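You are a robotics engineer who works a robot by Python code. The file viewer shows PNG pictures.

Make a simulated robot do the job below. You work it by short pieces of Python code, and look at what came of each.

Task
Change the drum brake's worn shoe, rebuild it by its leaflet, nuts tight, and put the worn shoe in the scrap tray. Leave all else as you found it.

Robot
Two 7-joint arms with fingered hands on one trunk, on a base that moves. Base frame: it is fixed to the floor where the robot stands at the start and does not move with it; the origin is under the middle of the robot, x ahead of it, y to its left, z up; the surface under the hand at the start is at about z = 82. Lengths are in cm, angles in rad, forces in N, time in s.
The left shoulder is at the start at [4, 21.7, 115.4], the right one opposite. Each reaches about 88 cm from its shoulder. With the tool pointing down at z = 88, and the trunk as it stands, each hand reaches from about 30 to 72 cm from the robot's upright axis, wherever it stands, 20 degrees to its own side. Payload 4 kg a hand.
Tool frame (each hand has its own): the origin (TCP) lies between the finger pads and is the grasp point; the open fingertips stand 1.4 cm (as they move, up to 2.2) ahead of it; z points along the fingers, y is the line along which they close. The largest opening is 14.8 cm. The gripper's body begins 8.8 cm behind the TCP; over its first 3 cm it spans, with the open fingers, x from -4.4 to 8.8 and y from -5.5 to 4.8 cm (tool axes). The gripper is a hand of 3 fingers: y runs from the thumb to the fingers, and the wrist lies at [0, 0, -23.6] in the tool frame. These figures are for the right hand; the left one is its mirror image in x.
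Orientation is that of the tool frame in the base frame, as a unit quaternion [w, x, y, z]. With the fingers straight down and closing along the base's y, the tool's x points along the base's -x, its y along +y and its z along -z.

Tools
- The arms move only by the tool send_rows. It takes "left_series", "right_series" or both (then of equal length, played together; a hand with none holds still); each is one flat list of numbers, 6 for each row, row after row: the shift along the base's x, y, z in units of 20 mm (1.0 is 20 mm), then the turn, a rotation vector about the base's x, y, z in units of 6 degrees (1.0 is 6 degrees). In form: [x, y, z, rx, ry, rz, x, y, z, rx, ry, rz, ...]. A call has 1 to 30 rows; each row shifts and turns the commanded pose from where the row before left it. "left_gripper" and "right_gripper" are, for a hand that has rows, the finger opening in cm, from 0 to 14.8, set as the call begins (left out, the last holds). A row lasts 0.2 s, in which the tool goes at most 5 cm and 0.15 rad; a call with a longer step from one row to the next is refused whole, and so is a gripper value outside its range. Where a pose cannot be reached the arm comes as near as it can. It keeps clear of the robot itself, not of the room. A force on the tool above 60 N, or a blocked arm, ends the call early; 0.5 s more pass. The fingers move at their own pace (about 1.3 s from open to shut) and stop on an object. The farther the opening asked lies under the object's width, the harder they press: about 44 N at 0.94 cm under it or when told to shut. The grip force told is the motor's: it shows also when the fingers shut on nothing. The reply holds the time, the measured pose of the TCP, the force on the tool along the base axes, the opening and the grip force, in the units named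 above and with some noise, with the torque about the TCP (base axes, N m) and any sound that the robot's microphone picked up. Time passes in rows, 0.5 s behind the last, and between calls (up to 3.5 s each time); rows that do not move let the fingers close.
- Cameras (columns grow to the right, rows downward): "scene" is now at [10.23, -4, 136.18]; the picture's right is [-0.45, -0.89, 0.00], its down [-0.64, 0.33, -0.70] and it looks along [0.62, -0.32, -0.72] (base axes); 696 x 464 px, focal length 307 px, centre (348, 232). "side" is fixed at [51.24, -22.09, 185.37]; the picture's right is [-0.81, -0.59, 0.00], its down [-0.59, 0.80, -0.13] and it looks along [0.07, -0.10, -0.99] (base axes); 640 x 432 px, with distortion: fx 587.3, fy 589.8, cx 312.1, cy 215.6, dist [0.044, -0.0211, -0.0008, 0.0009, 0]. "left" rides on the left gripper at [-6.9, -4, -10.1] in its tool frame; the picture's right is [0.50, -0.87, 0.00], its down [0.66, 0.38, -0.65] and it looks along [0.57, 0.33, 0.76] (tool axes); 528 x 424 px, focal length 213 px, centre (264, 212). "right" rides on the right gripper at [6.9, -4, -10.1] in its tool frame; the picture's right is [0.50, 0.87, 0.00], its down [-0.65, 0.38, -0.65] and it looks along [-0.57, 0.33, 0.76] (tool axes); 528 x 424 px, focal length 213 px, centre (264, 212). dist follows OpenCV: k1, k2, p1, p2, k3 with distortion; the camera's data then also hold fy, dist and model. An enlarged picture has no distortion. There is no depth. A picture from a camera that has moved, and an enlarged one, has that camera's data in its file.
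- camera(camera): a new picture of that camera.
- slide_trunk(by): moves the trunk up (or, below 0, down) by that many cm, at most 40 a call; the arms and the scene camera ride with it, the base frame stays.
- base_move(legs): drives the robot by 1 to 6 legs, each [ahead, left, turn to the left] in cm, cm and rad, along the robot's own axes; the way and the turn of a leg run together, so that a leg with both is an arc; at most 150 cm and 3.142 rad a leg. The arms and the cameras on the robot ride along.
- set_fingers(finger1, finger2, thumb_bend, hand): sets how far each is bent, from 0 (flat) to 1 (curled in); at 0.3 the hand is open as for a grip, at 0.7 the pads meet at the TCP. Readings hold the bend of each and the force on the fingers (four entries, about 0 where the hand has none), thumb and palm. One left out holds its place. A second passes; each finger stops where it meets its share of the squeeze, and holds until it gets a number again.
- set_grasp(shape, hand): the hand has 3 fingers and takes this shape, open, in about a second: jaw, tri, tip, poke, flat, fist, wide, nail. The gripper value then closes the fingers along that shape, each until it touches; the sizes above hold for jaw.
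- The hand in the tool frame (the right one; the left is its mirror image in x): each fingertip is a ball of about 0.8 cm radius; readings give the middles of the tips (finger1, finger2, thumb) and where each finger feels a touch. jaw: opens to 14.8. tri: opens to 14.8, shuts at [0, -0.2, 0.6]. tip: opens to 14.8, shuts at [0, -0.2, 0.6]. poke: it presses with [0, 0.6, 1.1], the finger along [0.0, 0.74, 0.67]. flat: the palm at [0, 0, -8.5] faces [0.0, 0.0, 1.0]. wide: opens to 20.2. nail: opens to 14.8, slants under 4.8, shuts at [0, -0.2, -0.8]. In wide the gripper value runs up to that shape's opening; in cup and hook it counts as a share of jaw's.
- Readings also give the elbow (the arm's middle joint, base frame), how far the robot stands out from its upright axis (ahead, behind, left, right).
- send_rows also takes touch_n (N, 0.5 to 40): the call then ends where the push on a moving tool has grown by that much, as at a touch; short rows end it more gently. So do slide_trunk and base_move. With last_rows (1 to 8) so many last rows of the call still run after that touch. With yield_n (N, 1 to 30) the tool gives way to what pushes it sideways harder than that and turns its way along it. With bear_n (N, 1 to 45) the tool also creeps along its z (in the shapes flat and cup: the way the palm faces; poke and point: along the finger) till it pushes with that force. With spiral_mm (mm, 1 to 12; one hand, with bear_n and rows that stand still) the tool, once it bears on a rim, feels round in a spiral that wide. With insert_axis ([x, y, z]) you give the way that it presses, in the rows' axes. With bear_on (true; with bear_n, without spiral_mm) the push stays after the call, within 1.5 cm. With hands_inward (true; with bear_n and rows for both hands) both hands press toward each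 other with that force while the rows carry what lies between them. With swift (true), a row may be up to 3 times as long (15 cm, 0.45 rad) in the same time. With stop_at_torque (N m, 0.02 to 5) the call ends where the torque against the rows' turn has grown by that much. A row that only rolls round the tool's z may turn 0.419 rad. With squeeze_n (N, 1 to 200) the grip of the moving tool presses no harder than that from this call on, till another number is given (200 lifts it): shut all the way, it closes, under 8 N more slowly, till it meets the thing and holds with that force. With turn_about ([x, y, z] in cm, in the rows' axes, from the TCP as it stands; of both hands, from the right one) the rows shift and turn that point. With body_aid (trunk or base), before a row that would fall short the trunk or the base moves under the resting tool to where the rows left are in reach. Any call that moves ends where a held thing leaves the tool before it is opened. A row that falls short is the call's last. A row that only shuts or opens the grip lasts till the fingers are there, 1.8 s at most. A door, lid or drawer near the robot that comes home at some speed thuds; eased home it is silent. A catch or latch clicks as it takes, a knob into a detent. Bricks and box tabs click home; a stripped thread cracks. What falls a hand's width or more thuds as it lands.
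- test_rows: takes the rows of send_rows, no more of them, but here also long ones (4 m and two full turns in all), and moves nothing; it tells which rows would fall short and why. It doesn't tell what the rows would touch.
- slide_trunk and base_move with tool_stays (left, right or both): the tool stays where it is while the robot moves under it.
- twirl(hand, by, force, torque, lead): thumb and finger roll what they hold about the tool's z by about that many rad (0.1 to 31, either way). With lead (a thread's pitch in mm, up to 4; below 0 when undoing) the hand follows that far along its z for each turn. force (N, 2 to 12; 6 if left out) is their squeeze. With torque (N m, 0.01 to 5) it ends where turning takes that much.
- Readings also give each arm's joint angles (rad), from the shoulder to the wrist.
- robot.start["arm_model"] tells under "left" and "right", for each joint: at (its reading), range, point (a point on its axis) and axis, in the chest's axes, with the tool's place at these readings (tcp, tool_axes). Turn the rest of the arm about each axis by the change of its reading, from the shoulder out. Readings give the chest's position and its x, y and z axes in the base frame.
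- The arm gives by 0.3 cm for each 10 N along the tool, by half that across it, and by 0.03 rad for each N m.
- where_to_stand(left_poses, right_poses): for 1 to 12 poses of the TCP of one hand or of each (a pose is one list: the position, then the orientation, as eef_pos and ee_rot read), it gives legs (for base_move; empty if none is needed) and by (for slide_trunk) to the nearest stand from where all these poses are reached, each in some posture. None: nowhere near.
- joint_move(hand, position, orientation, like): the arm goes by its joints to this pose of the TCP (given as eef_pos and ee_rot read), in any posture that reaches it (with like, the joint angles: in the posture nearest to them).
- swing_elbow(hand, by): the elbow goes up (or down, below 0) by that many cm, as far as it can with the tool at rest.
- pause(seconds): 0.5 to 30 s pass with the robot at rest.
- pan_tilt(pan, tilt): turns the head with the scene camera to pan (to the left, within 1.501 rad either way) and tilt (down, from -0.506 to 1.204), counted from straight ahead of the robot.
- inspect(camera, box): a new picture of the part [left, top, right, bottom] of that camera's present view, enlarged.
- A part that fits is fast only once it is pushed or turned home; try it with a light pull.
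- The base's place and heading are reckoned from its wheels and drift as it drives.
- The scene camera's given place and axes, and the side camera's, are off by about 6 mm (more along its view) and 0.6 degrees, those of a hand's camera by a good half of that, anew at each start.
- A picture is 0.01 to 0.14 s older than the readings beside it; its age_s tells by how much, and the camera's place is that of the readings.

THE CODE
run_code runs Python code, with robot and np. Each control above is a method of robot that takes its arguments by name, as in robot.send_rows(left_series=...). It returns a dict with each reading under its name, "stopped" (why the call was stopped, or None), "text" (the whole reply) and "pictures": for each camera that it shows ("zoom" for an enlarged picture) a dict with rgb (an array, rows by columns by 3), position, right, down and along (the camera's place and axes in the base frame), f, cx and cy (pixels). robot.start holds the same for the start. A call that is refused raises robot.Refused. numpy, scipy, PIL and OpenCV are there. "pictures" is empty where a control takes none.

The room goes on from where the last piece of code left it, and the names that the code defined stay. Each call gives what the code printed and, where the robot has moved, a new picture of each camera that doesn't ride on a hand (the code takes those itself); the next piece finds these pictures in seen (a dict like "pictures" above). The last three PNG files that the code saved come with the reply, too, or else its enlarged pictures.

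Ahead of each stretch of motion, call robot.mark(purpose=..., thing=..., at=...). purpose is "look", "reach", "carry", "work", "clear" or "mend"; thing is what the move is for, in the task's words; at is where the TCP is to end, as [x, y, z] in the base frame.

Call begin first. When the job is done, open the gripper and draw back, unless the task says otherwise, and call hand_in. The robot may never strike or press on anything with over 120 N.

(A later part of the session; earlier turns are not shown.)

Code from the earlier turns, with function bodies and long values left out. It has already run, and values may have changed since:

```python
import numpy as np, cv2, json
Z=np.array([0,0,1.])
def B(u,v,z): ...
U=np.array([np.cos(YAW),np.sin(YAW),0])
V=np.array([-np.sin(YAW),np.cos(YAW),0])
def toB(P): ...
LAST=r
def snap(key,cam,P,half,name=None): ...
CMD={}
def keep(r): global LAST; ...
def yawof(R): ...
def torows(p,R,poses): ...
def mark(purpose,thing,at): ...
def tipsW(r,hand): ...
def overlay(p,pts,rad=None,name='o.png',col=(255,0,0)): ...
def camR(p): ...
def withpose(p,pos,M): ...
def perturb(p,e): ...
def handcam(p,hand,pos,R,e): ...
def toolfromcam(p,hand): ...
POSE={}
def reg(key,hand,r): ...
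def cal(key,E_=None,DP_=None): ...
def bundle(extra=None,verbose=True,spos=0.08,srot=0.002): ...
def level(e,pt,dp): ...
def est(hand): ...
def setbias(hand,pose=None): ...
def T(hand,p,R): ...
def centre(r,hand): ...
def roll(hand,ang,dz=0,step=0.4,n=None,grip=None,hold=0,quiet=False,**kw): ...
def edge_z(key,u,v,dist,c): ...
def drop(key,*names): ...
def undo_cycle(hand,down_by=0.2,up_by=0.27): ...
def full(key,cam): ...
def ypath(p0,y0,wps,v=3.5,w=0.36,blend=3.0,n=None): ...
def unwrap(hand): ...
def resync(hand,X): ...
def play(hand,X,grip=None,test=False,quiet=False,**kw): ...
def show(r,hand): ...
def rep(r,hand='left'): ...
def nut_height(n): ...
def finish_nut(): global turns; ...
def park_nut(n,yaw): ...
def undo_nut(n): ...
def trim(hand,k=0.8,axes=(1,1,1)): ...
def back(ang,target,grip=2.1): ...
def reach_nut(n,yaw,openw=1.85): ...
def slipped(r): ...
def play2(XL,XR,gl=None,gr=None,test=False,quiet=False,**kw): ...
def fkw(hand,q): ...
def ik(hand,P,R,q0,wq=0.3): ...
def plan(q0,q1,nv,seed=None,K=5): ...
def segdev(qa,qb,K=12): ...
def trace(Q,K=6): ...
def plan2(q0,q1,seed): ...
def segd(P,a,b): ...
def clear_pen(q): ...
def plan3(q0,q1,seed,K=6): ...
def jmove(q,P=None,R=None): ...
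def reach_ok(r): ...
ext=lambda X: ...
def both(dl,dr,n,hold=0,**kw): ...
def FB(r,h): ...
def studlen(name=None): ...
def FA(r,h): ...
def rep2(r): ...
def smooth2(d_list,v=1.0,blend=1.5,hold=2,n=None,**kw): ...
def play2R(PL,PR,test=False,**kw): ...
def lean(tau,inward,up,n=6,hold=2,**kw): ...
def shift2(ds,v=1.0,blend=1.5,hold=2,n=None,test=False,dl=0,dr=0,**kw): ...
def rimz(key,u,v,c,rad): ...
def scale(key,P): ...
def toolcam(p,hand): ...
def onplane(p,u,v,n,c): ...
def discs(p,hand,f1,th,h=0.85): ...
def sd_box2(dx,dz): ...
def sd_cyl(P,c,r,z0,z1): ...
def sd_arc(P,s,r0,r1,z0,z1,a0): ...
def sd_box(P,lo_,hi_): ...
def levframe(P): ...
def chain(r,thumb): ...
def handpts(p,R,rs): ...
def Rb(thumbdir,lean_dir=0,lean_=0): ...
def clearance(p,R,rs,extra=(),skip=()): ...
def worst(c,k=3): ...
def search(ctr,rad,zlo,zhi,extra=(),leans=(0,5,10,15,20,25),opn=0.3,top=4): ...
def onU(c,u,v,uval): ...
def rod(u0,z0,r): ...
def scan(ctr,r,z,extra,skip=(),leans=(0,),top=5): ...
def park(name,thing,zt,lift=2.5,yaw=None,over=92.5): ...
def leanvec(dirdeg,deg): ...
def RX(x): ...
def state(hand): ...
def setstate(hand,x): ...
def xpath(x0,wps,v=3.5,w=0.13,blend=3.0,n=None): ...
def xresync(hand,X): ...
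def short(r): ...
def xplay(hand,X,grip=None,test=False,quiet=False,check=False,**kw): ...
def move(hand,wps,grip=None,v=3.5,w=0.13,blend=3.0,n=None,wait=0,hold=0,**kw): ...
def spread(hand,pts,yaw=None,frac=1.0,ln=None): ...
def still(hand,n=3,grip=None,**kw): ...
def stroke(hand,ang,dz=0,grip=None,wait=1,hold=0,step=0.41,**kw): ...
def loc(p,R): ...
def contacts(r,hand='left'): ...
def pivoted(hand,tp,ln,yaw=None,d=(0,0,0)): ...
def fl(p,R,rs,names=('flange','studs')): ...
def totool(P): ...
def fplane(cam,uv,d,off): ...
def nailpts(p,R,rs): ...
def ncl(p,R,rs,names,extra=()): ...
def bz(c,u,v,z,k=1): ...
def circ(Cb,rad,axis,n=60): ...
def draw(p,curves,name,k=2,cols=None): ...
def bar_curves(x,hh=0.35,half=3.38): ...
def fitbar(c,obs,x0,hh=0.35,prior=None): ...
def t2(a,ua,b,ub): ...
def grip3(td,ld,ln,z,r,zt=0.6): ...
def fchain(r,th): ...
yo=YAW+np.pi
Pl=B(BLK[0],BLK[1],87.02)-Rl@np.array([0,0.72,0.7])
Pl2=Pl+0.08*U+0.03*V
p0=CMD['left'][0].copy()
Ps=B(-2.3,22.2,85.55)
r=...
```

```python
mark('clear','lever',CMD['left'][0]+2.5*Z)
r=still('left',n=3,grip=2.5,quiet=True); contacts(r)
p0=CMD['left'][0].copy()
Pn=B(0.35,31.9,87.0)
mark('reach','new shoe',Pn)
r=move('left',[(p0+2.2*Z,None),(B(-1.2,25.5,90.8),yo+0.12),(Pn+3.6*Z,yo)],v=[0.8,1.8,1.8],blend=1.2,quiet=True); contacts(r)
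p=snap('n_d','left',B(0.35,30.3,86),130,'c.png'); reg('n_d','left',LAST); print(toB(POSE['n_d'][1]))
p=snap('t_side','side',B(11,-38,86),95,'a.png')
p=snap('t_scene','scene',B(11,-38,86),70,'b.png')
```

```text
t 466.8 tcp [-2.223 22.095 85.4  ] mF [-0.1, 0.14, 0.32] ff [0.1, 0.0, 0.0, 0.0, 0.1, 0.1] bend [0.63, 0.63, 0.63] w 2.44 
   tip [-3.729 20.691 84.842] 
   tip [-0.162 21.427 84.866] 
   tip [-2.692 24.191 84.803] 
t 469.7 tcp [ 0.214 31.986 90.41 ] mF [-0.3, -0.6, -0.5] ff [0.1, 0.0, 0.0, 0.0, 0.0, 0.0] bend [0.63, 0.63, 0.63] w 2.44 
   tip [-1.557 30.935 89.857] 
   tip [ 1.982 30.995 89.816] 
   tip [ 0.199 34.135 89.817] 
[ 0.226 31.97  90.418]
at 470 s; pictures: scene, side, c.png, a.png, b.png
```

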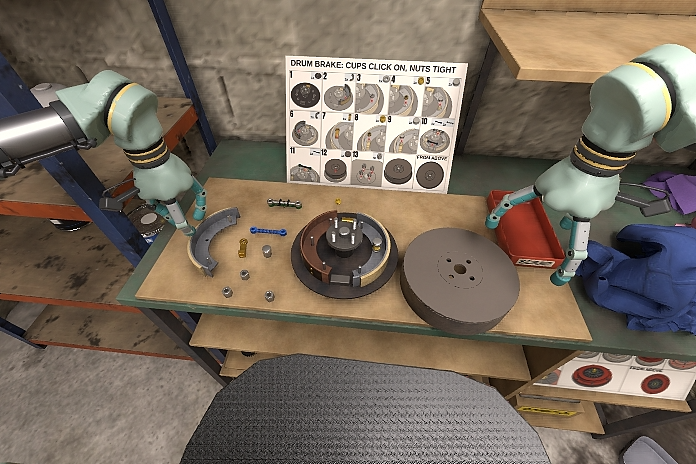

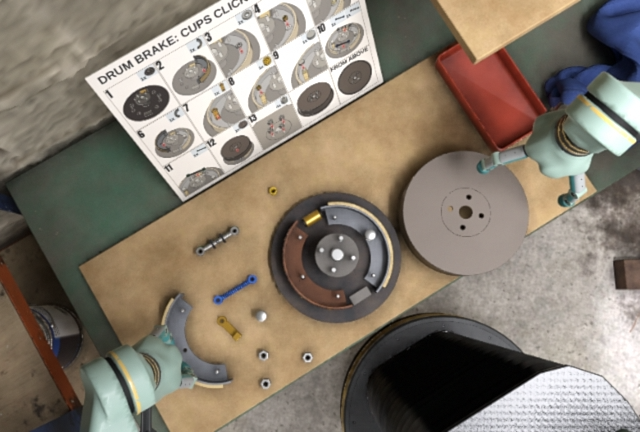

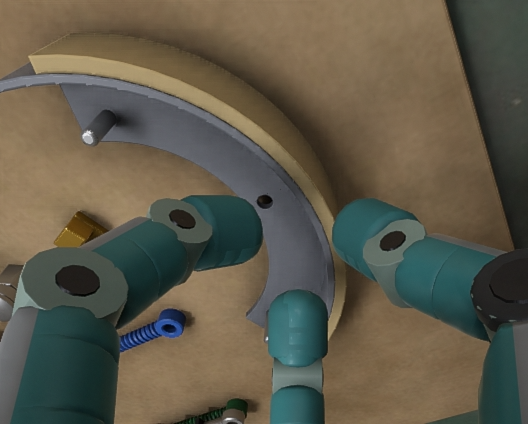

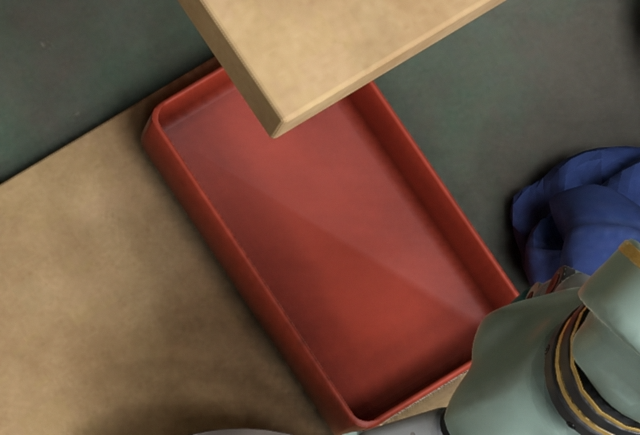

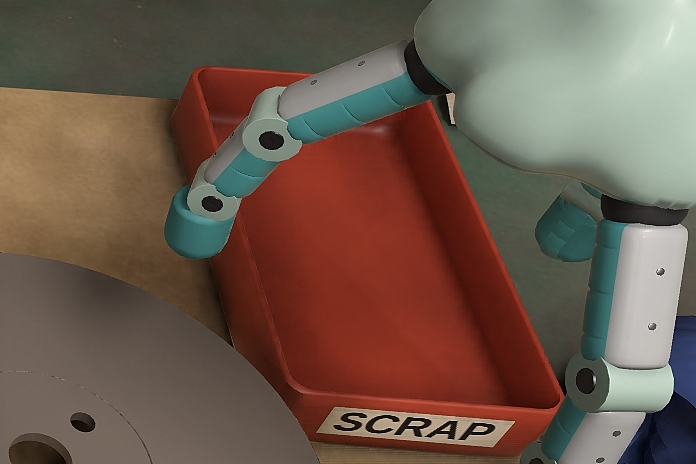

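```python
a,b=cal('t_side'),cal('t_scene')
print('FL',t2(a,(155,113),b,(198,70)),'NL',t2(a,(361,425),b,(293,389)))
print('NR',bz(b,561,406,86.6),'right edge',bz(a,370,85,86.6),bz(a,515,295,86.6),bz(b,440,120,86.6),'far edge',bz(a,215,62,86.6),bz(b,305,73,86.6))
a,b=cal('w_side'),cal('w_scene')
print('posts',t2(a,(281,78),b,(409,89)),t2(a,(443,328),b,(366,368)),'pin',t2(a,(292,245),b,(290,205)))
print('right posts',t2(a,(593,240),b,(592,392)),bz(b,606,106,87.97))
print(state('right'),toB(CMD['right'][0]),LAST['right_joint angles'])
lnw=leanvec(180,17); Rw=RX(np.r_[0,0,0,yo,lnw])
Pw=B(0.38,0.17+8.45,87.1)-Rw@np.array([0,0,0.6]); print(toB(Pw))
print(worst(clearance(*loc(Pw+0.25*Z,Rw),[1.9]*3,extra=('pin',)),6))
Pt=B(10.6,-35.4,86.4)-Rw@np.array([0,0,0.6])
wps=spread('right',[B(-3,-20,99),B(-1,2,99),Pw+9*Z],yo,1.0,lnw)+[(Pw+2.5*Z,None)]
X=xpath(state('right'),wps,v=3.5,w=0.145,blend=3); print(len(X))
xplay('right',X,test=True)
a_={'right_series':torows(*CMD['right'],[(x[:3],RX(x)) for x in X[::3]]+[(p,Rw) for p in (Pw,Pw+10*Z,B(0,-15,97),B(3,-34,96),Pt+4*Z,Pt)])}
print(robot.test_rows(**a_)['text'])
```

```text
FL (array([ 20.4 , -33.06,  86.76]), [0.02, 0.02]) NL (array([  1.24, -33.02,  86.57]), [0.05, 0.05])
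NR [  1.41 -43.29  86.6 ] right edge [ 15.9 -43.4  86.6] [  2.76 -43.48  86.6 ] [ 18.1  -43.65  86.6 ] far edge [ 21.12 -37.29  86.6 ] [ 20.88 -38.21  86.6 ]
posts (array([ 6.19,  3.84, 87.99]), [0.0, 0.0]) (array([-5.33,  3.53, 87.9 ]), [0.01, 0.01]) pin (array([ 0.42,  6.84, 88.33]), [0.0, 0.0])
right posts (array([-5.49, -3.25, 87.84]), [0.05, 0.05]) [ 6.09 -2.86 87.97]
[ 36.167 -58.327  97.      0.222   0.      0.   ] [ -3. -33.  97.] [1.588, 0.888, -1.417, 1.908, -2.248, 2.14, 1.23]
[ 0.205  8.62  87.674]
[('webL', -0.03, 0), ('rimL', 0.1, 1), ('pin', 0.76, 0), ('plate', 1.97, 0), ('posts', 2.56, 0), ('flange', 2.66, 1)]
22
22 every row is in reach
every row is in reach
right fingertips at the last pose, as now bent (base frame): [[52.0, -70.8, 88.2], [40.8, -66.4, 84.5], [50.5, -58.4, 86.4]]
at 470 s; pictures: scene, side
```

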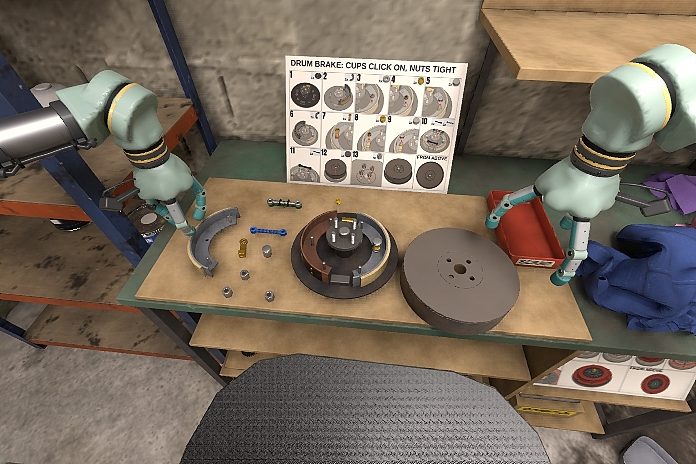

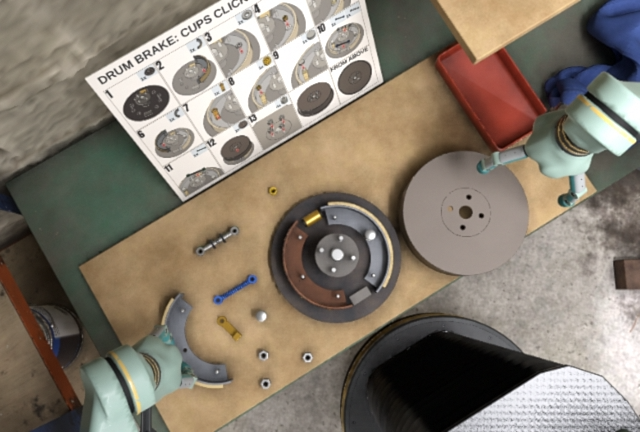

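```python
Pw=B(0.42,0.17+8.47,87.22)-Rw@np.array([0,0,0.6])
mark('reach','worn shoe',Pw)
wps=spread('right',[B(-2.5,-18,98),B(-0.5,3,97.5),Pw+6.5*Z],yo,1.0,lnw)+[(Pw+2.2*Z,None)]
r=move('right',wps,grip=2.0,v=[3.5,3.5,3,1.5],w=0.145,blend=2.5,quiet=True); contacts(r,'right'); print(r['right_joint angles'])
print(trim('right'))
p=snap('w_d','right',B(0.4,8.2,87.5),90,'c.png'); reg('w_d','right',LAST); print(toB(POSE['w_d'][1]))
p=snap('w_s','scene',B(0.4,8.2,88.5),30,'b.png')
```

```text
t 475.3 tcp [-0.139  9.058 89.97 ] mF [0.1, -0.4, -1.0] ff [0.0, 0.1, 0.0, 0.0, 0.0, 0.0] bend [0.65, 0.65, 0.65] w 1.93 
   tip [ 1.545  8.173 89.818] 
   tip [-1.427  8.177 88.971] 
   tip [ 0.083 10.9   89.428] 
[1.681, -0.18, -1.791, 1.431, -2.218, 1.62, -0.424]
[-0.069  0.44  -0.069]
[-0.043  9.117 89.907]
at 475 s; pictures: scene, side, c.png, b.png
```

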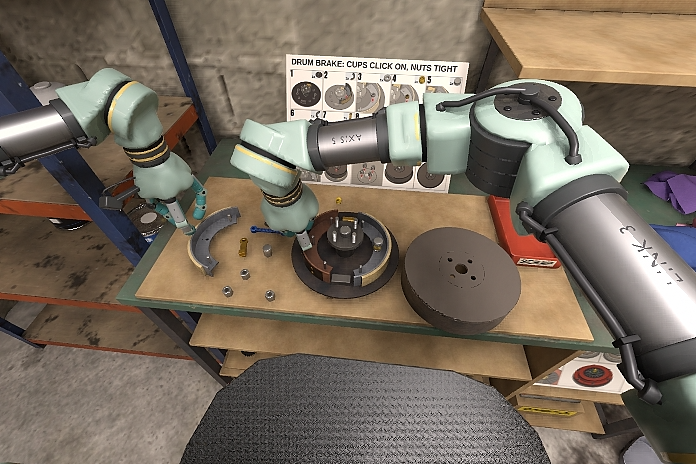

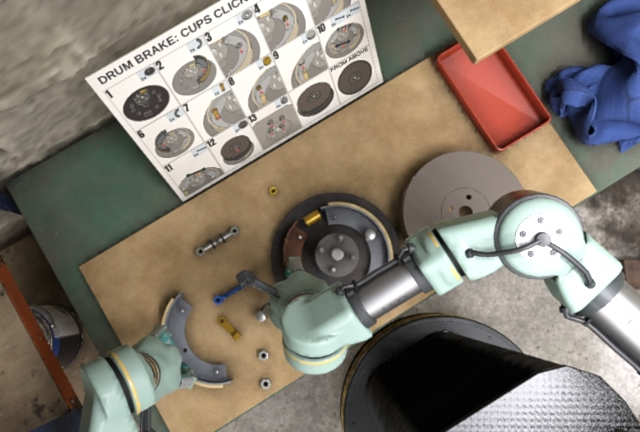

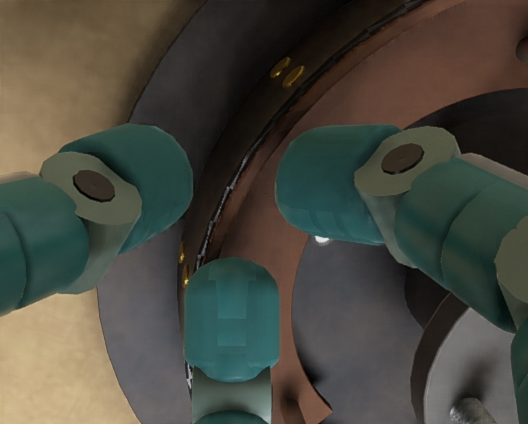

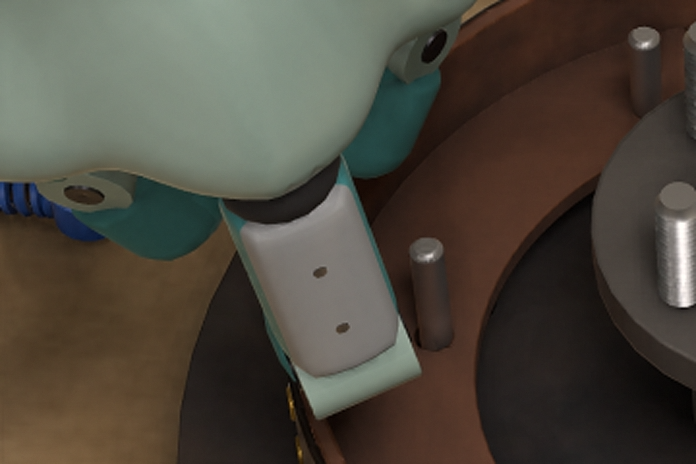

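```python
c=cal('w_d'); pin=bz(c,323,238,88.35); print(pin,bz(c,466,409,92.35))
print(trim('right',1.0))
dv=np.clip(pin[1]-6.82,-0.2,0.2)
Pw2=Pw+dv*V
r=move('right',[(Pw2+1.5*Z,None),(Pw2,None)],v=[0.35,0.35],blend=0.2,touch_n=3,quiet=True); contacts(r,'right')
if not r['stopped']:
    r=still('right',n=3,grip=0,quiet=True); contacts(r,'right'); print(r['right_fingertips'],r['right_gripper_force'])
p=snap('w_d','right',B(0.4,8.2,87.5),90,'c.png'); reg('w_d','right',LAST); print(toB(POSE['w_d'][1]))
```

```text
[ 0.42  6.92 88.35] [-0.37  4.42 92.35]
[-0.017  0.11  -0.017]
t 476.7 tcp [ 0.19   8.835 89.69 ] mF [-0.7, 0.6, -0.7] ff [0.0, 0.1, 0.0, 0.0, 0.1, 0.1] bend [0.65, 0.65, 0.65] w 1.9 stopped in row 5 (right hand): the force on the tool changed by as much as was asked; the commanded pose now lies on the row's line, as far along as the tool got
   tip [ 1.871  7.946 89.535] 
   tip [-1.103  7.957 88.693] 
   tip [ 0.414 10.677 89.147] 
[ 0.199  8.778 89.646]
at 477 s; pictures: scene, side, c.png
```

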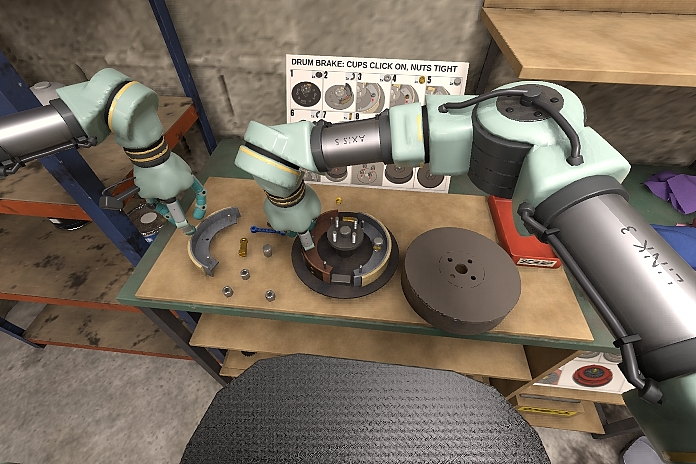

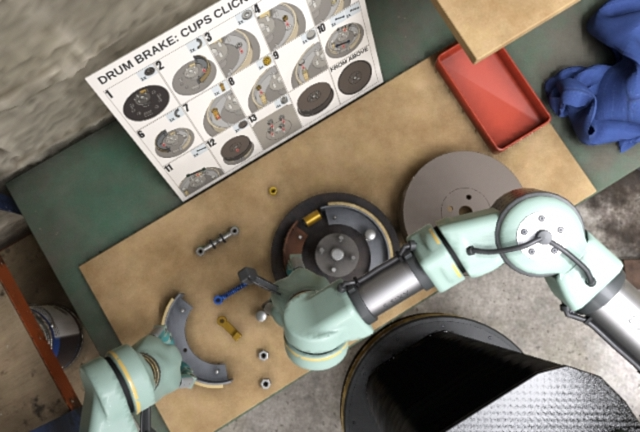

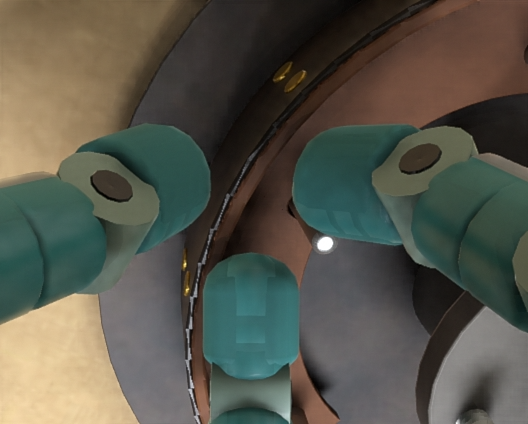

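```python
print(trim('right',1.0),toB(CMD['right'][0]))
Pw2=Pw-0.03*V
r=move('right',[(Pw2+1.55*Z,None),(Pw2,None)],v=[0.2,0.35],blend=0.1,touch_n=4,quiet=True); contacts(r,'right')
if not r['stopped']:
    r=still('right',n=3,grip=0,quiet=True); contacts(r,'right'); print(r['right_fingertips'],r['right_gripper_force'])
p=snap('w_d','right',B(0.4,8.2,87.5),90,'c.png'); reg('w_d','right',LAST); print(toB(POSE['w_d'][1]))
```

```text
[ 0.026 -0.144  0.089] [ 0.199  8.778 89.646]
t 478.9 tcp [ 0.318  8.52  87.84 ] mF [-0.4, -0.1, -0.4] ff [0.0, 0.0, 0.0, 0.0, 0.0, 0.2] bend [0.65, 0.64, 0.65] w 1.9 
   tip [ 2.002  7.635 87.688] 
   tip [-1.016  7.629 86.785] 
   tip [ 0.539 10.363 87.298] 
t 480.4 tcp [ 0.136  8.543 87.72 ] mF [0.01, -0.49, 0.21] ff [0.1, 0.3, 0.1, 0.1, 40.8, 0.0] bend [0.71, 0.71, 0.67] w 0.64 
   tip [ 0.71   8.209 87.393] touch [ 0.304  9.285 87.313] dir [-0.406  1.076 -0.079] below 4
   tip [-0.075  8.1   87.194] touch [ 0.304  9.285 87.313] dir [0.379 1.184 0.119] below -5
   tip [ 0.21   9.714 87.401] touch [ 0.304  9.285 87.313] dir [ 0.094 -0.429 -0.087] below 11
[[0.45, 0.34, 0.48], [-0.36, 0.44, 0.44], [-0.01, -1.17, 0.33]] 44.2
[ 0.235  8.516 87.712]
at 480 s; pictures: scene, side, c.png
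```

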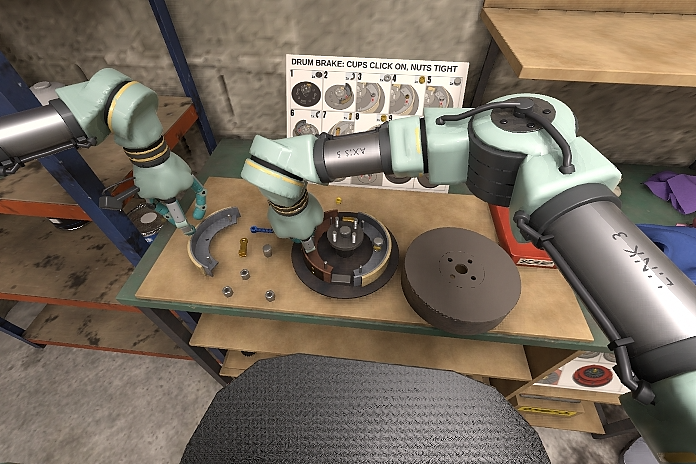

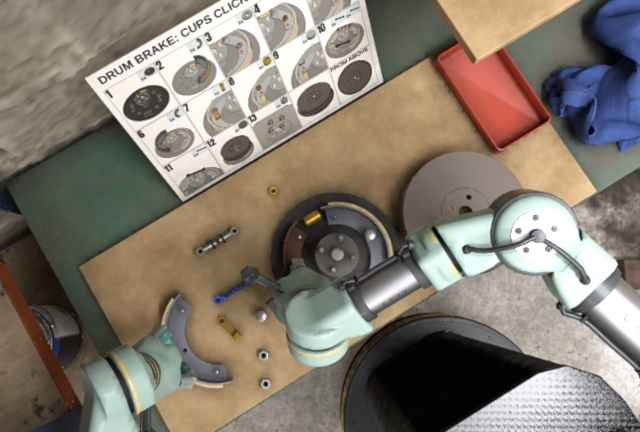

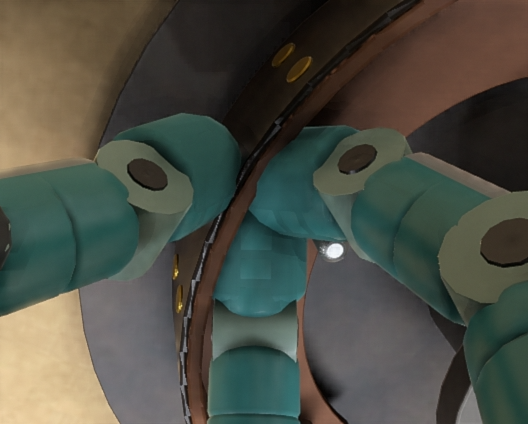

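```python
p0=CMD['right'][0].copy()
mark('work','worn shoe',p0+4*Z)
r=move('right',[(p0+1.6*Z,None)],v=0.3,hold=2,touch_n=12,quiet=True); contacts(r,'right'); print(r['right_wrist_torque'],r['right_fingertips'])
p=snap('w_s','scene',B(0.4,5,87.5),55,'b.png')
p=snap('w_d','right',B(0.4,6.2,87.5),170,'c.png'); reg('w_d','right',LAST); print(toB(POSE['w_d'][1]))
```

```text
t 482.5 tcp [ 0.306  8.602 89.32 ] mF [-0.23, -0.17, -2.4] ff [0.1, 0.8, 0.0, 0.0, 41.8, 0.0] bend [0.71, 0.71, 0.67] w 0.66 
   tip [ 0.897  8.098 88.974] touch [ 0.42   9.193 88.991] dir [-0.477  1.095  0.017] below -1
   tip [ 0.094  8.16  88.794] touch [ 0.42   9.193 88.991] dir [0.326 1.033 0.197] below -10
   tip [ 0.406  9.583 88.957] touch [ 0.42   9.193 88.991] dir [ 0.015 -0.39   0.034] below -5
[0.04, -0.01, 0.0] [[0.46, 0.51, 0.5], [-0.36, 0.44, 0.44], [0.0, -0.98, 0.38]]
[ 0.333  8.575 89.295]
at 483 s; pictures: scene, side, b.png, c.png
```

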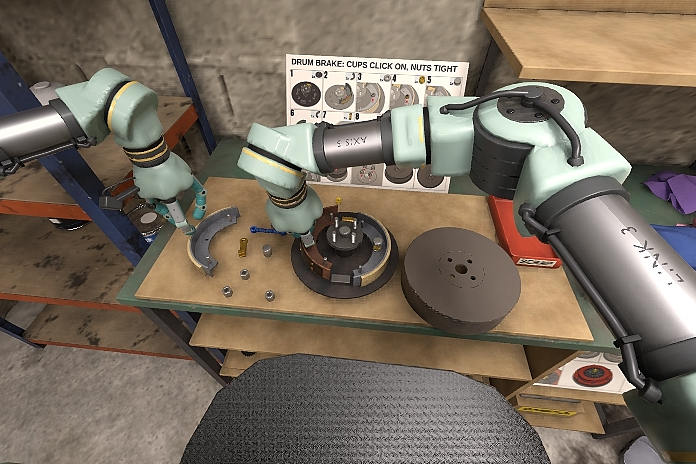

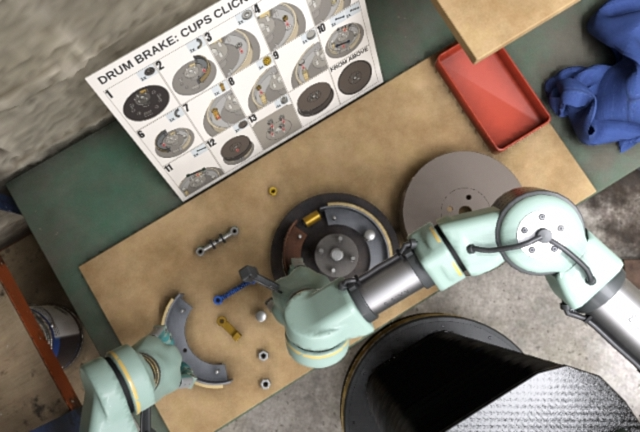

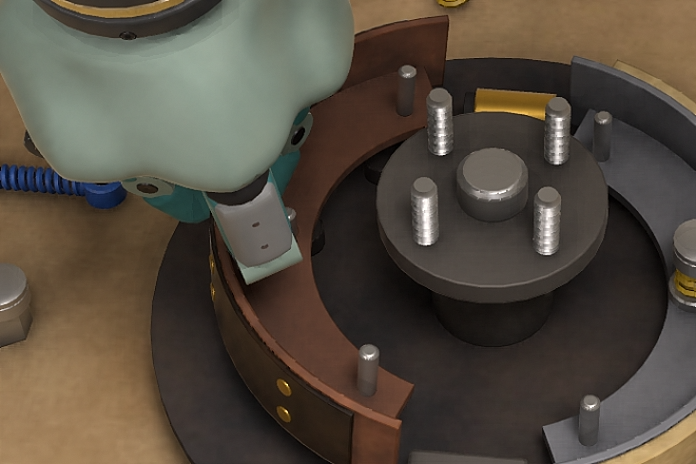

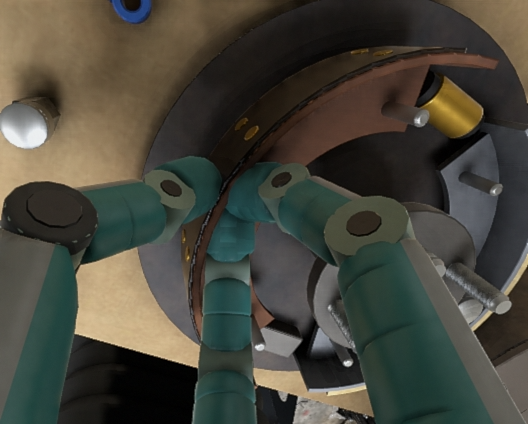

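```python
print('elbow',toB(LAST['right_elbow']))
p0=CMD['right'][0].copy()
Pt=B(10.65,-36.0,87.2)
mark('carry','worn shoe',Pt)
r=move('right',[(p0+2.2*Z,None)],v=0.5,touch_n=6,quiet=True); contacts(r,'right')
if not r['stopped']:
    r=move('right',[(B(0.3,8.4,97.6),None),(B(0.5,-18,97.6),None),(B(4,-34,95.0),None),(Pt+4.6*Z,None)],v=[2,3.2,3.2,1.6],blend=2.5,quiet=True); contacts(r,'right'); print('elbow',toB(r['right_elbow']),r['right_joint angles'])
print(trim('right'))
p=snap('t_d','right',B(11,-38,86),200,'c.png'); reg('t_d','right',LAST); print(toB(POSE['t_d'][1]))
p=snap('t_scene2','scene',B(11,-38,88),75,'b.png')
p=snap('t_side2','side',B(11,-38,88),95,'a.png')
```

```text
elbow [-10.218 -18.991 118.18 ]
t 484.4 tcp [ 0.312  8.507 91.46 ] mF [-0.2, 0.5, -1.8] ff [0.1, 0.9, 0.0, 0.0, 42.0, 0.0] bend [0.71, 0.71, 0.67] w 0.61 
   tip [ 0.903  8.004 91.114] touch [ 0.389  9.118 91.047] dir [-0.514  1.114 -0.067] below 3
   tip [ 0.1    8.065 90.934] touch [ 0.389  9.118 91.047] dir [0.289 1.053 0.113] below -6
   tip [ 0.412  9.488 91.097] touch [ 0.389  9.118 91.047] dir [-0.023 -0.37  -0.05 ] below 8
t 490.1 tcp [ 10.764 -36.216  91.69 ] mF [0.0, -0.4, -1.6] ff [0.0, 1.0, 0.1, 0.0, 42.1, 0.1] bend [0.71, 0.71, 0.67] w 0.62 
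   tip [ 11.357 -36.72   91.349] touch [ 10.929 -35.655  91.332] dir [-0.428  1.065 -0.017] below 1
   tip [ 10.554 -36.661  91.166] touch [ 10.929 -35.655  91.332] dir [0.375 1.005 0.166] below -9
   tip [ 10.864 -35.236  91.322] touch [ 10.929 -35.655  91.332] dir [ 0.065 -0.419  0.01 ] below -1
elbow [-19.175 -52.445 119.28 ] [1.754, 0.812, -1.883, 1.587, -2.058, 1.388, -1.18]
[-0.043 -0.167 -0.094]
[ 10.679 -36.214  91.682]
at 490 s; pictures: scene, side, c.png, b.png, a.png
```

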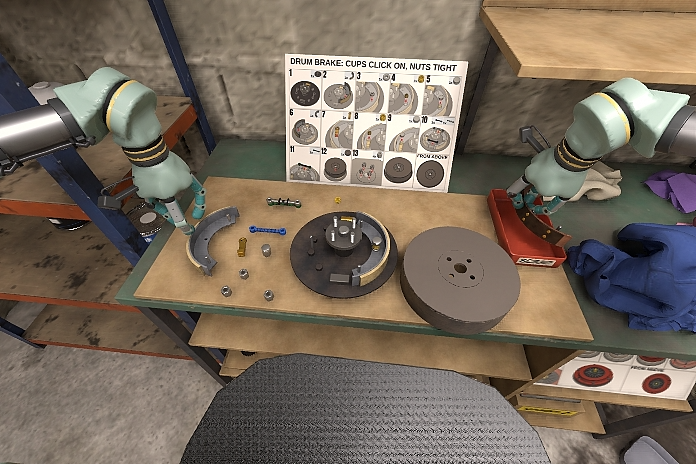

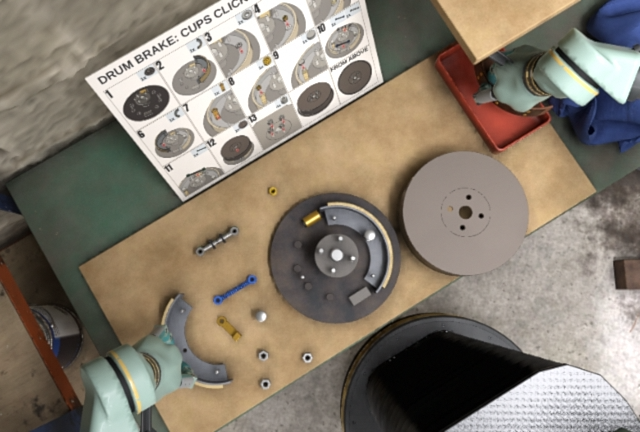

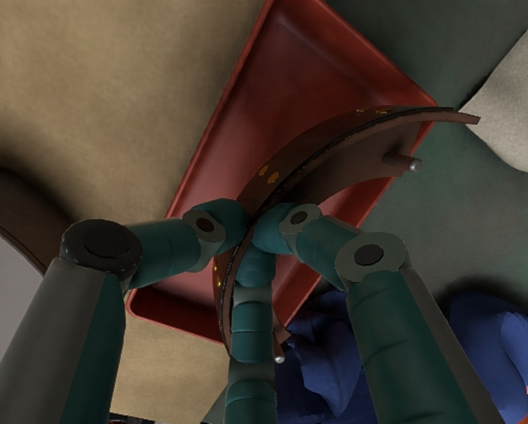

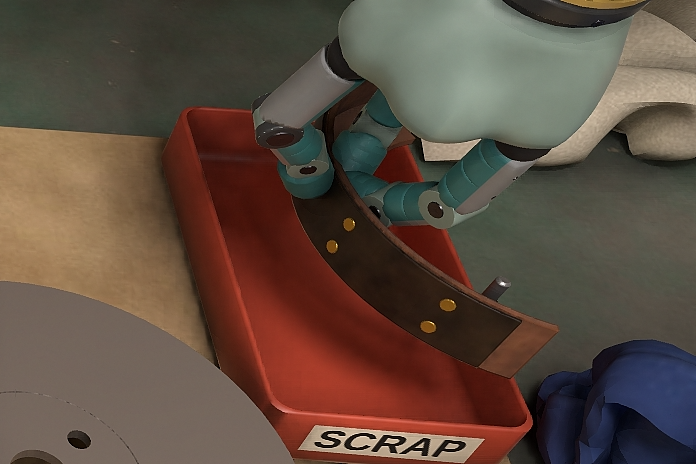

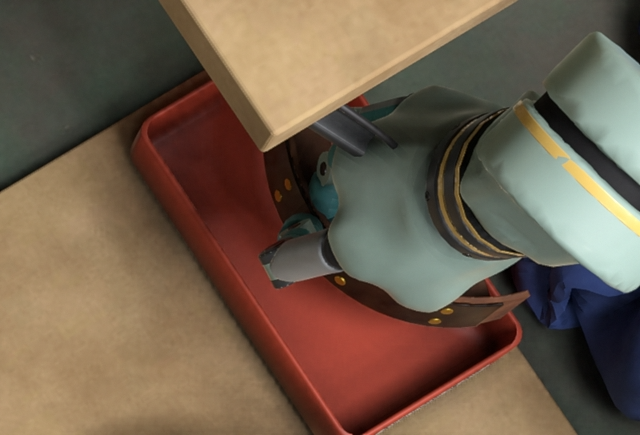

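```python
a,b,c=cal('t_side2'),cal('t_scene2'),cal('t_d')
print('near top',t2(a,(529,293),b,(558,328)),'near bottom',t2(a,(501,316),b,(512,378)))
for z in (91.5,92): print('far top',bz(c,479,120,z),'far post',bz(c,415,165,z-0.1),'near post',bz(c,279,358,z-0.1))
print('tray NR',t2(a,(521,338),b,(531,424)),'tray far right in hand cam',bz(c,437,104,86.5),bz(c,128,310,86.5))
```

```text
near top (array([  2.56, -42.43,  91.42]), [0.04, 0.04]) near bottom (array([  2.48, -42.21,  88.26]), [0.04, 0.04])
far top [ 19.41 -42.1   91.5 ] far post [ 16.74 -40.94  91.4 ] near post [  4.88 -41.3   91.4 ]
far top [ 19.18 -41.66  92.  ] far post [ 16.62 -40.56  91.9 ] near post [  5.28 -40.91  91.9 ]
tray NR (array([  1.06, -43.05,  87.06]), [0.01, 0.01]) tray far right in hand cam [ 21.01 -43.38  86.5 ] [  0.93 -32.93  86.5 ]
at 490 s; pictures: none, as the robot has not moved
```

```python
Pt=B(10.7,-35.85,87.2)
mark('carry','worn shoe',Pt)
r=move('right',[(Pt+3.4*Z,None),(Pt+0.8*Z,None),(Pt-0.7*Z,None)],v=[0.5,0.5,0.25],blend=0.2,touch_n=3,quiet=True); contacts(r,'right')
p=snap('t_scene2','scene',B(11,-38,86),75,'b.png')
```

```text
t 494.2 tcp [ 10.577 -35.623  86.77 ] mF [-0.2, 0.1, 0.2] ff [0.1, 0.6, 0.0, 0.0, 42.1, 0.0] bend [0.71, 0.71, 0.67] w 0.62 stopped in row 16 (right hand): the force on the tool changed by as much as was asked; the commanded pose now lies on the row's line, as far along as the tool got
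   tip [ 11.168 -36.13   86.432] touch [ 10.67  -35.015  86.408] dir [-0.498  1.115 -0.023] below 1
   tip [ 10.366 -36.069  86.247] touch [ 10.67  -35.015  86.408] dir [0.304 1.054 0.161] below -8
   tip [ 10.679 -34.645  86.398] touch [ 10.67  -35.015  86.408] dir [-0.009 -0.37   0.01 ] below -2
at 494 s; pictures: scene, side, b.png
```

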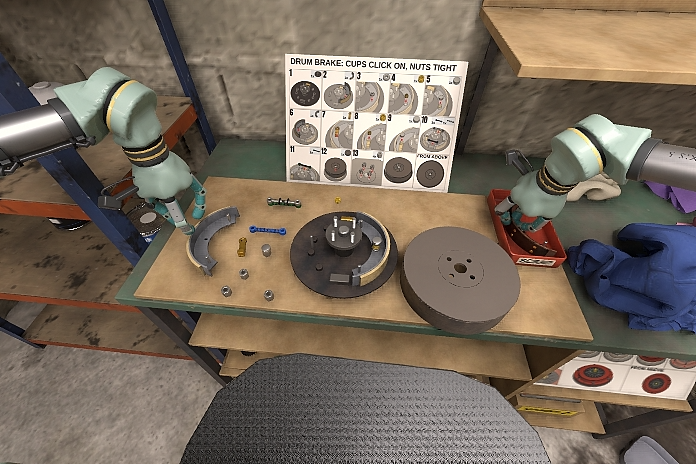

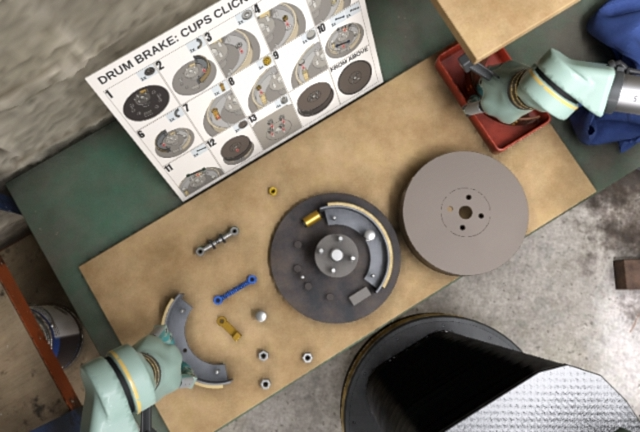

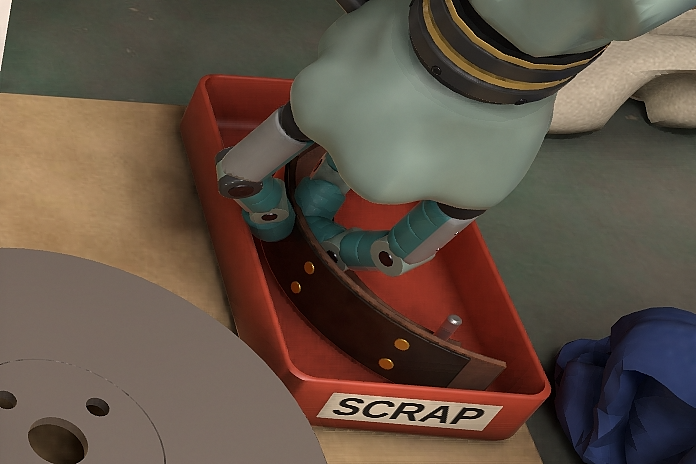

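```python
p0=CMD['right'][0].copy()
idle=B(-2.0,-33,97)
mark('clear','worn shoe',idle)
r=move('right',[(p0-0.15*V,None)],n=2,hold=1,grip=1.4,quiet=True); contacts(r,'right')
p0=CMD['right'][0].copy()
wps=[(p0+2.6*Z-0.1*U,None),(B(5,-35.5,93.0),yo-0.25,leanvec(180,15)),(B(-1,-33.5,96.0),yo-1.2,leanvec(180,6)),(idle,0.223,(0,0))]
r=move('right',wps,v=[0.8,2,2,2],w=0.145,blend=1.0,quiet=True); contacts(r,'right'); print(r['right_joint angles'])
p=snap('t_side2','side',B(11,-38,86),95,'a.png')
p=snap('e_side','side',B(0.4,4,86),75,'b.png')
p=snap('n_scene3','scene',B(0.4,29,86),50,'c.png')
```

```text
t 495.4 tcp [ 10.591 -35.844  86.74 ] mF [-0.8, -1.5, 0.7] ff [0.1, 0.1, 0.0, 0.1, 2.6, 0.1] bend [0.66, 0.66, 0.66] w 1.38 
   tip [ 12.05 -36.56  86.48] 
   tip [  9.555 -36.688  85.856] 
   tip [ 10.727 -34.335  86.142] touch [ 10.545 -33.584  86.671] dir [-0.182  0.75   0.529] below -34
t 501.0 tcp [ -1.991 -32.765  96.95 ] mF [0.9, 0.2, -0.2] ff [0.0, 0.0, 0.1, 0.0, 0.1, 0.0] bend [0.66, 0.66, 0.67] w 1.28 
   tip [ -3.482 -32.926  96.269] 
   tip [ -1.438 -31.364  96.402] 
   tip [ -1.097 -33.986  96.349] 
[1.707, 0.878, -1.585, 1.854, -2.131, 2.004, 1.26]
at 501 s; pictures: scene, side, a.png, b.png, c.png
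```

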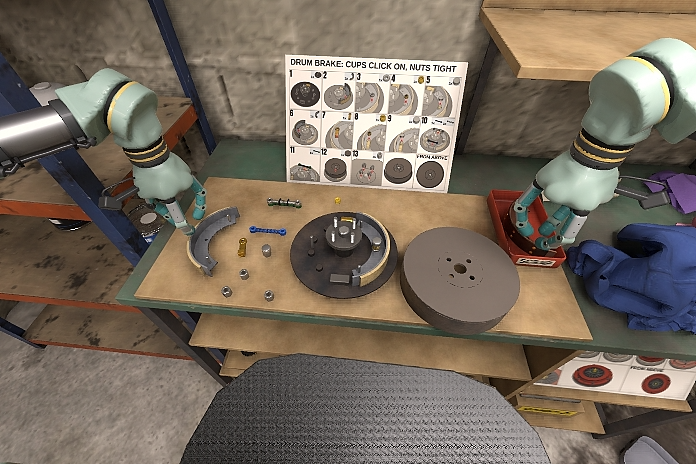

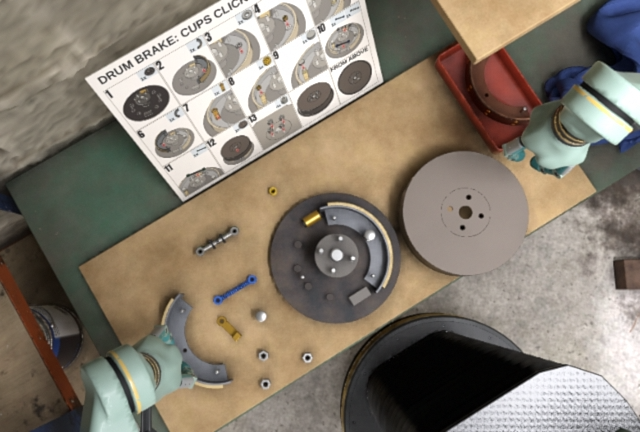

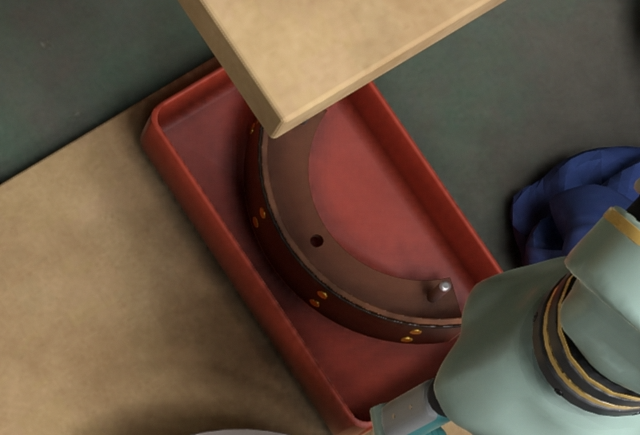

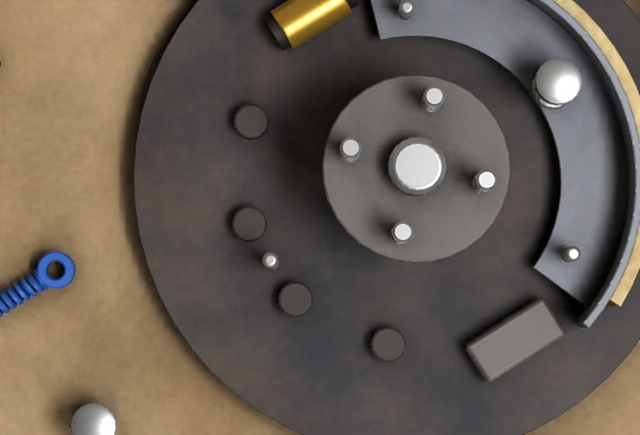

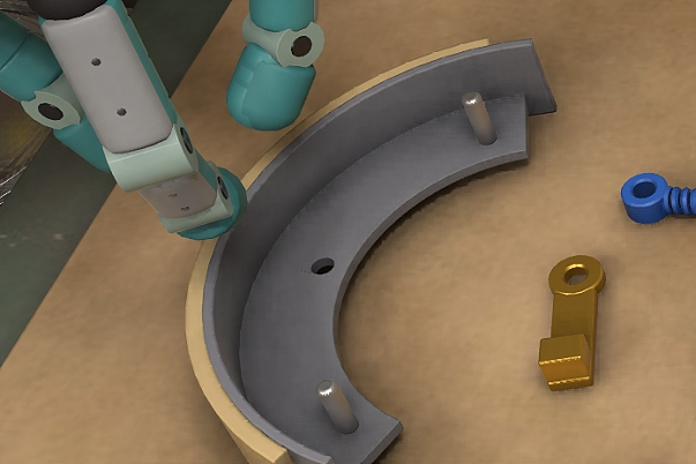

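```python
print(trim('left'),toB(CMD['left'][0]))
p=snap('n_d','left',B(0.35,30.3,86),130,'c.png'); reg('n_d','left',LAST); print(toB(POSE['n_d'][1]))
p=snap('n_side','side',B(0.35,28,86),65,'a.png')
c,b=cal('n_d'),cal('n_scene3')
print('hole',t2(c,(264.5,201),b,(322,266)),'near post',t2(c,(87,138),b,(326,388)))
```

```text
[ 0.002  0.024 -0.117] [ 0.343 31.923 90.483]
[ 0.341 31.929 90.454]
hole (array([ 0.42, 30.24, 84.67]), [0.03, 0.03]) near post (array([-5.32, 27.01, 86.5 ]), [0.07, 0.07])
at 501 s; pictures: c.png, a.png
```

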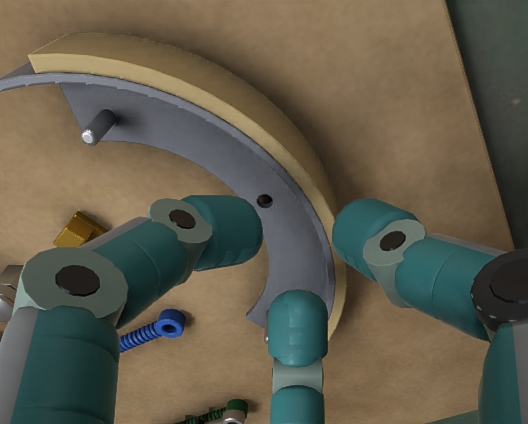

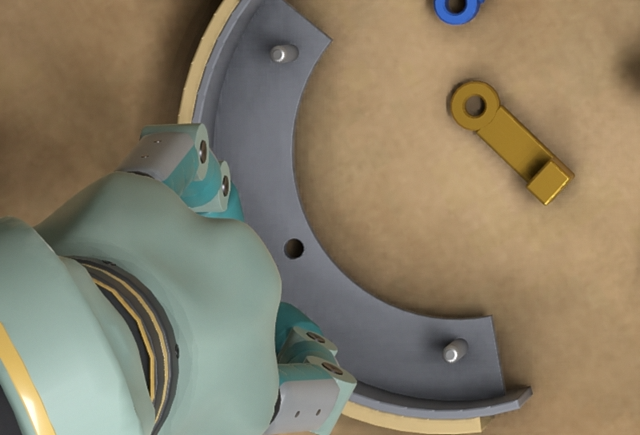

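```python
a=cal('n_side')
print('hole',t2(a,(293.5,248),b,(322,266)),t2(a,(293.5,248),c,(264.5,201)))
print('far post',t2(a,(277.5,53.5),b,(473,98)),'near post',t2(a,(450,354),b,(326,388)),t2(a,(450,354),c,(87,138)))
print('rim end near top',t2(a,(532,390),c,(0,80)),'far end',bz(b,531,40,86.7))
for z in (86.5,86.8):
    print(z,'rim inner',[np.round(np.linalg.norm(bz(c,*q,z)[:2]-[0.42,23.6]),2) for q in ((120,93),(200,113),(270,160),(315,215),(328,260))],'lining outer top',[np.round(np.linalg.norm(bz(b,*q,z-0.2)[:2]-[0.38,23.5]),2) for q in ((187,310),(205,385),(400,66),(320,109))])
print('rim top',t2(a,(482,419),c,(33,73)))
```

```text
hole (array([ 0.36, 30.15, 84.73]), [0.05, 0.05]) (array([ 0.44, 30.17, 84.59]), [0.06, 0.06])
far post (array([ 6.18, 26.93, 86.59]), [0.02, 0.02]) near post (array([-5.4 , 26.99, 86.51]), [0.03, 0.03]) (array([-5.32, 26.97, 86.52]), [0.06, 0.06])
rim end near top (array([-7.89, 25.39, 85.62]), [0.03, 0.03]) far end [ 8.85 25.93 86.7 ]
86.5 rim inner [np.float64(8.22), np.float64(8.48), np.float64(8.57), np.float64(8.68), np.float64(8.59)] lining outer top [np.float64(9.5), np.float64(9.27), np.float64(9.76), np.float64(9.79)]
86.8 rim inner [np.float64(8.33), np.float64(8.61), np.float64(8.68), np.float64(8.75), np.float64(8.61)] lining outer top [np.float64(9.37), np.float64(9.24), np.float64(9.41), np.float64(9.45)]
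rim top (array([-7.62, 27.1 , 86.56]), [0.13, 0.13])
at 501 s; pictures: none, as the robot has not moved
```

```python
Pn=B(0.42,31.95,86.35)
mark('reach','new shoe',Pn)
r=move('left',[(Pn+1.8*Z,None),(Pn,None)],v=[1.0,0.45],blend=0.3,touch_n=3,quiet=True); contacts(r)
if not r['stopped']:
    r=still('left',n=3,grip=0,squeeze_n=200,quiet=True); contacts(r); print(r['left_fingertips'],r['left_gripper_force'])
p=snap('n_d2','left',B(0.35,30.3,85.5),130,'c.png'); reg('n_d2','left',LAST); print(toB(POSE['n_d2'][1]))
```

```text
t 503.4 tcp [ 0.227 31.927 86.33 ] mF [-0.6, 0.4, 0.8] ff [0.0, 0.1, 0.0, 0.0, 0.0, 0.1] bend [0.63, 0.63, 0.63] w 2.52 
   tip [-1.465 30.763 85.695] 
   tip [ 2.023 30.925 85.79 ] 
   tip [ 0.216 34.078 85.745] 
t 505.6 tcp [ 0.227 31.927 86.35 ] mF [-0.36, 0.08, 0.07] ff [0.0, 0.0, 0.0, 0.0, 40.9, 0.0] bend [0.71, 0.71, 0.65] w 0.93 
   tip [-0.096 31.543 85.839] 
   tip [ 0.752 31.676 85.95 ] 
   tip [ 0.136 33.417 85.953] touch [ 0.183 32.908 85.802] dir [ 0.048 -0.509 -0.151] below 16
[[-0.33, 0.38, 0.51], [0.52, 0.26, 0.4], [-0.07, -1.49, 0.4]] 43.5
[ 0.302 31.969 86.449]
at 506 s; pictures: scene, side, c.png
```

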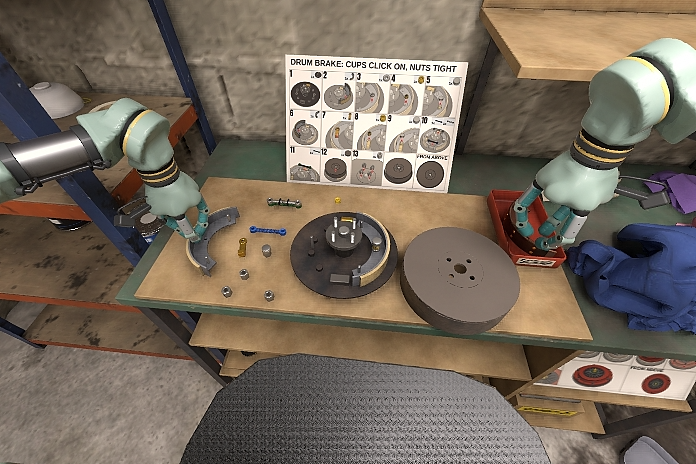

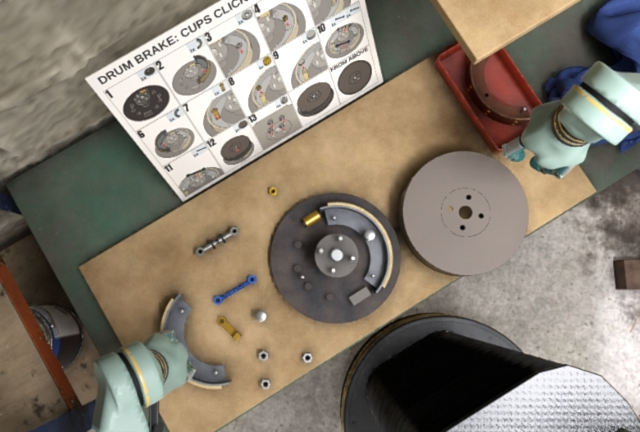

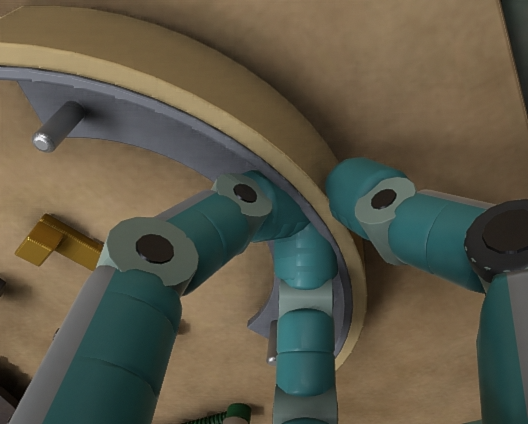

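```python
print(trim('left')); p0=CMD['left'][0].copy()
Pm=p0+0.01*U-23.35*V+1.4*Z; print(toB(Pm))
mark('carry','new shoe',Pm)
r=move('left',[(p0+1.5*Z,None),(p0+6.3*Z-1.5*V,None),(Pm+5.0*Z+2.5*V,None),(Pm+3.4*Z,None)],v=[0.7,1.8,2.6,0.9],blend=1.5,hold=2,quiet=True); contacts(r)
print(trim('left'))
p=snap('m_d','left',B(0.35,7,89),150,'c.png'); reg('m_d','left',LAST); print(toB(POSE['m_d'][1]))
p=snap('m_side','side',B(0.4,4,89),75,'a.png')
p=snap('m_scene','scene',B(0.4,5,88.5),50,'b.png')
```

```text
[-0.082  0.05   0.079]
[ 0.336  8.615 87.829]
t 510.3 tcp [ 0.286  8.626 91.23 ] mF [-0.1, -0.06, -2.55] ff [0.0, 0.0, 0.0, 0.1, 41.6, 0.1] bend [0.71, 0.71, 0.65] w 0.94 
   tip [-0.038  8.243 90.718] 
   tip [ 0.793  8.205 90.829] 
   tip [ 0.194 10.116 90.836] touch [ 0.292  9.608 90.764] dir [ 0.098 -0.508 -0.072] below 8
[0.028 0.06  0.004]
[ 0.34   8.698 91.234]
at 510 s; pictures: scene, side, c.png, a.png, b.png
```

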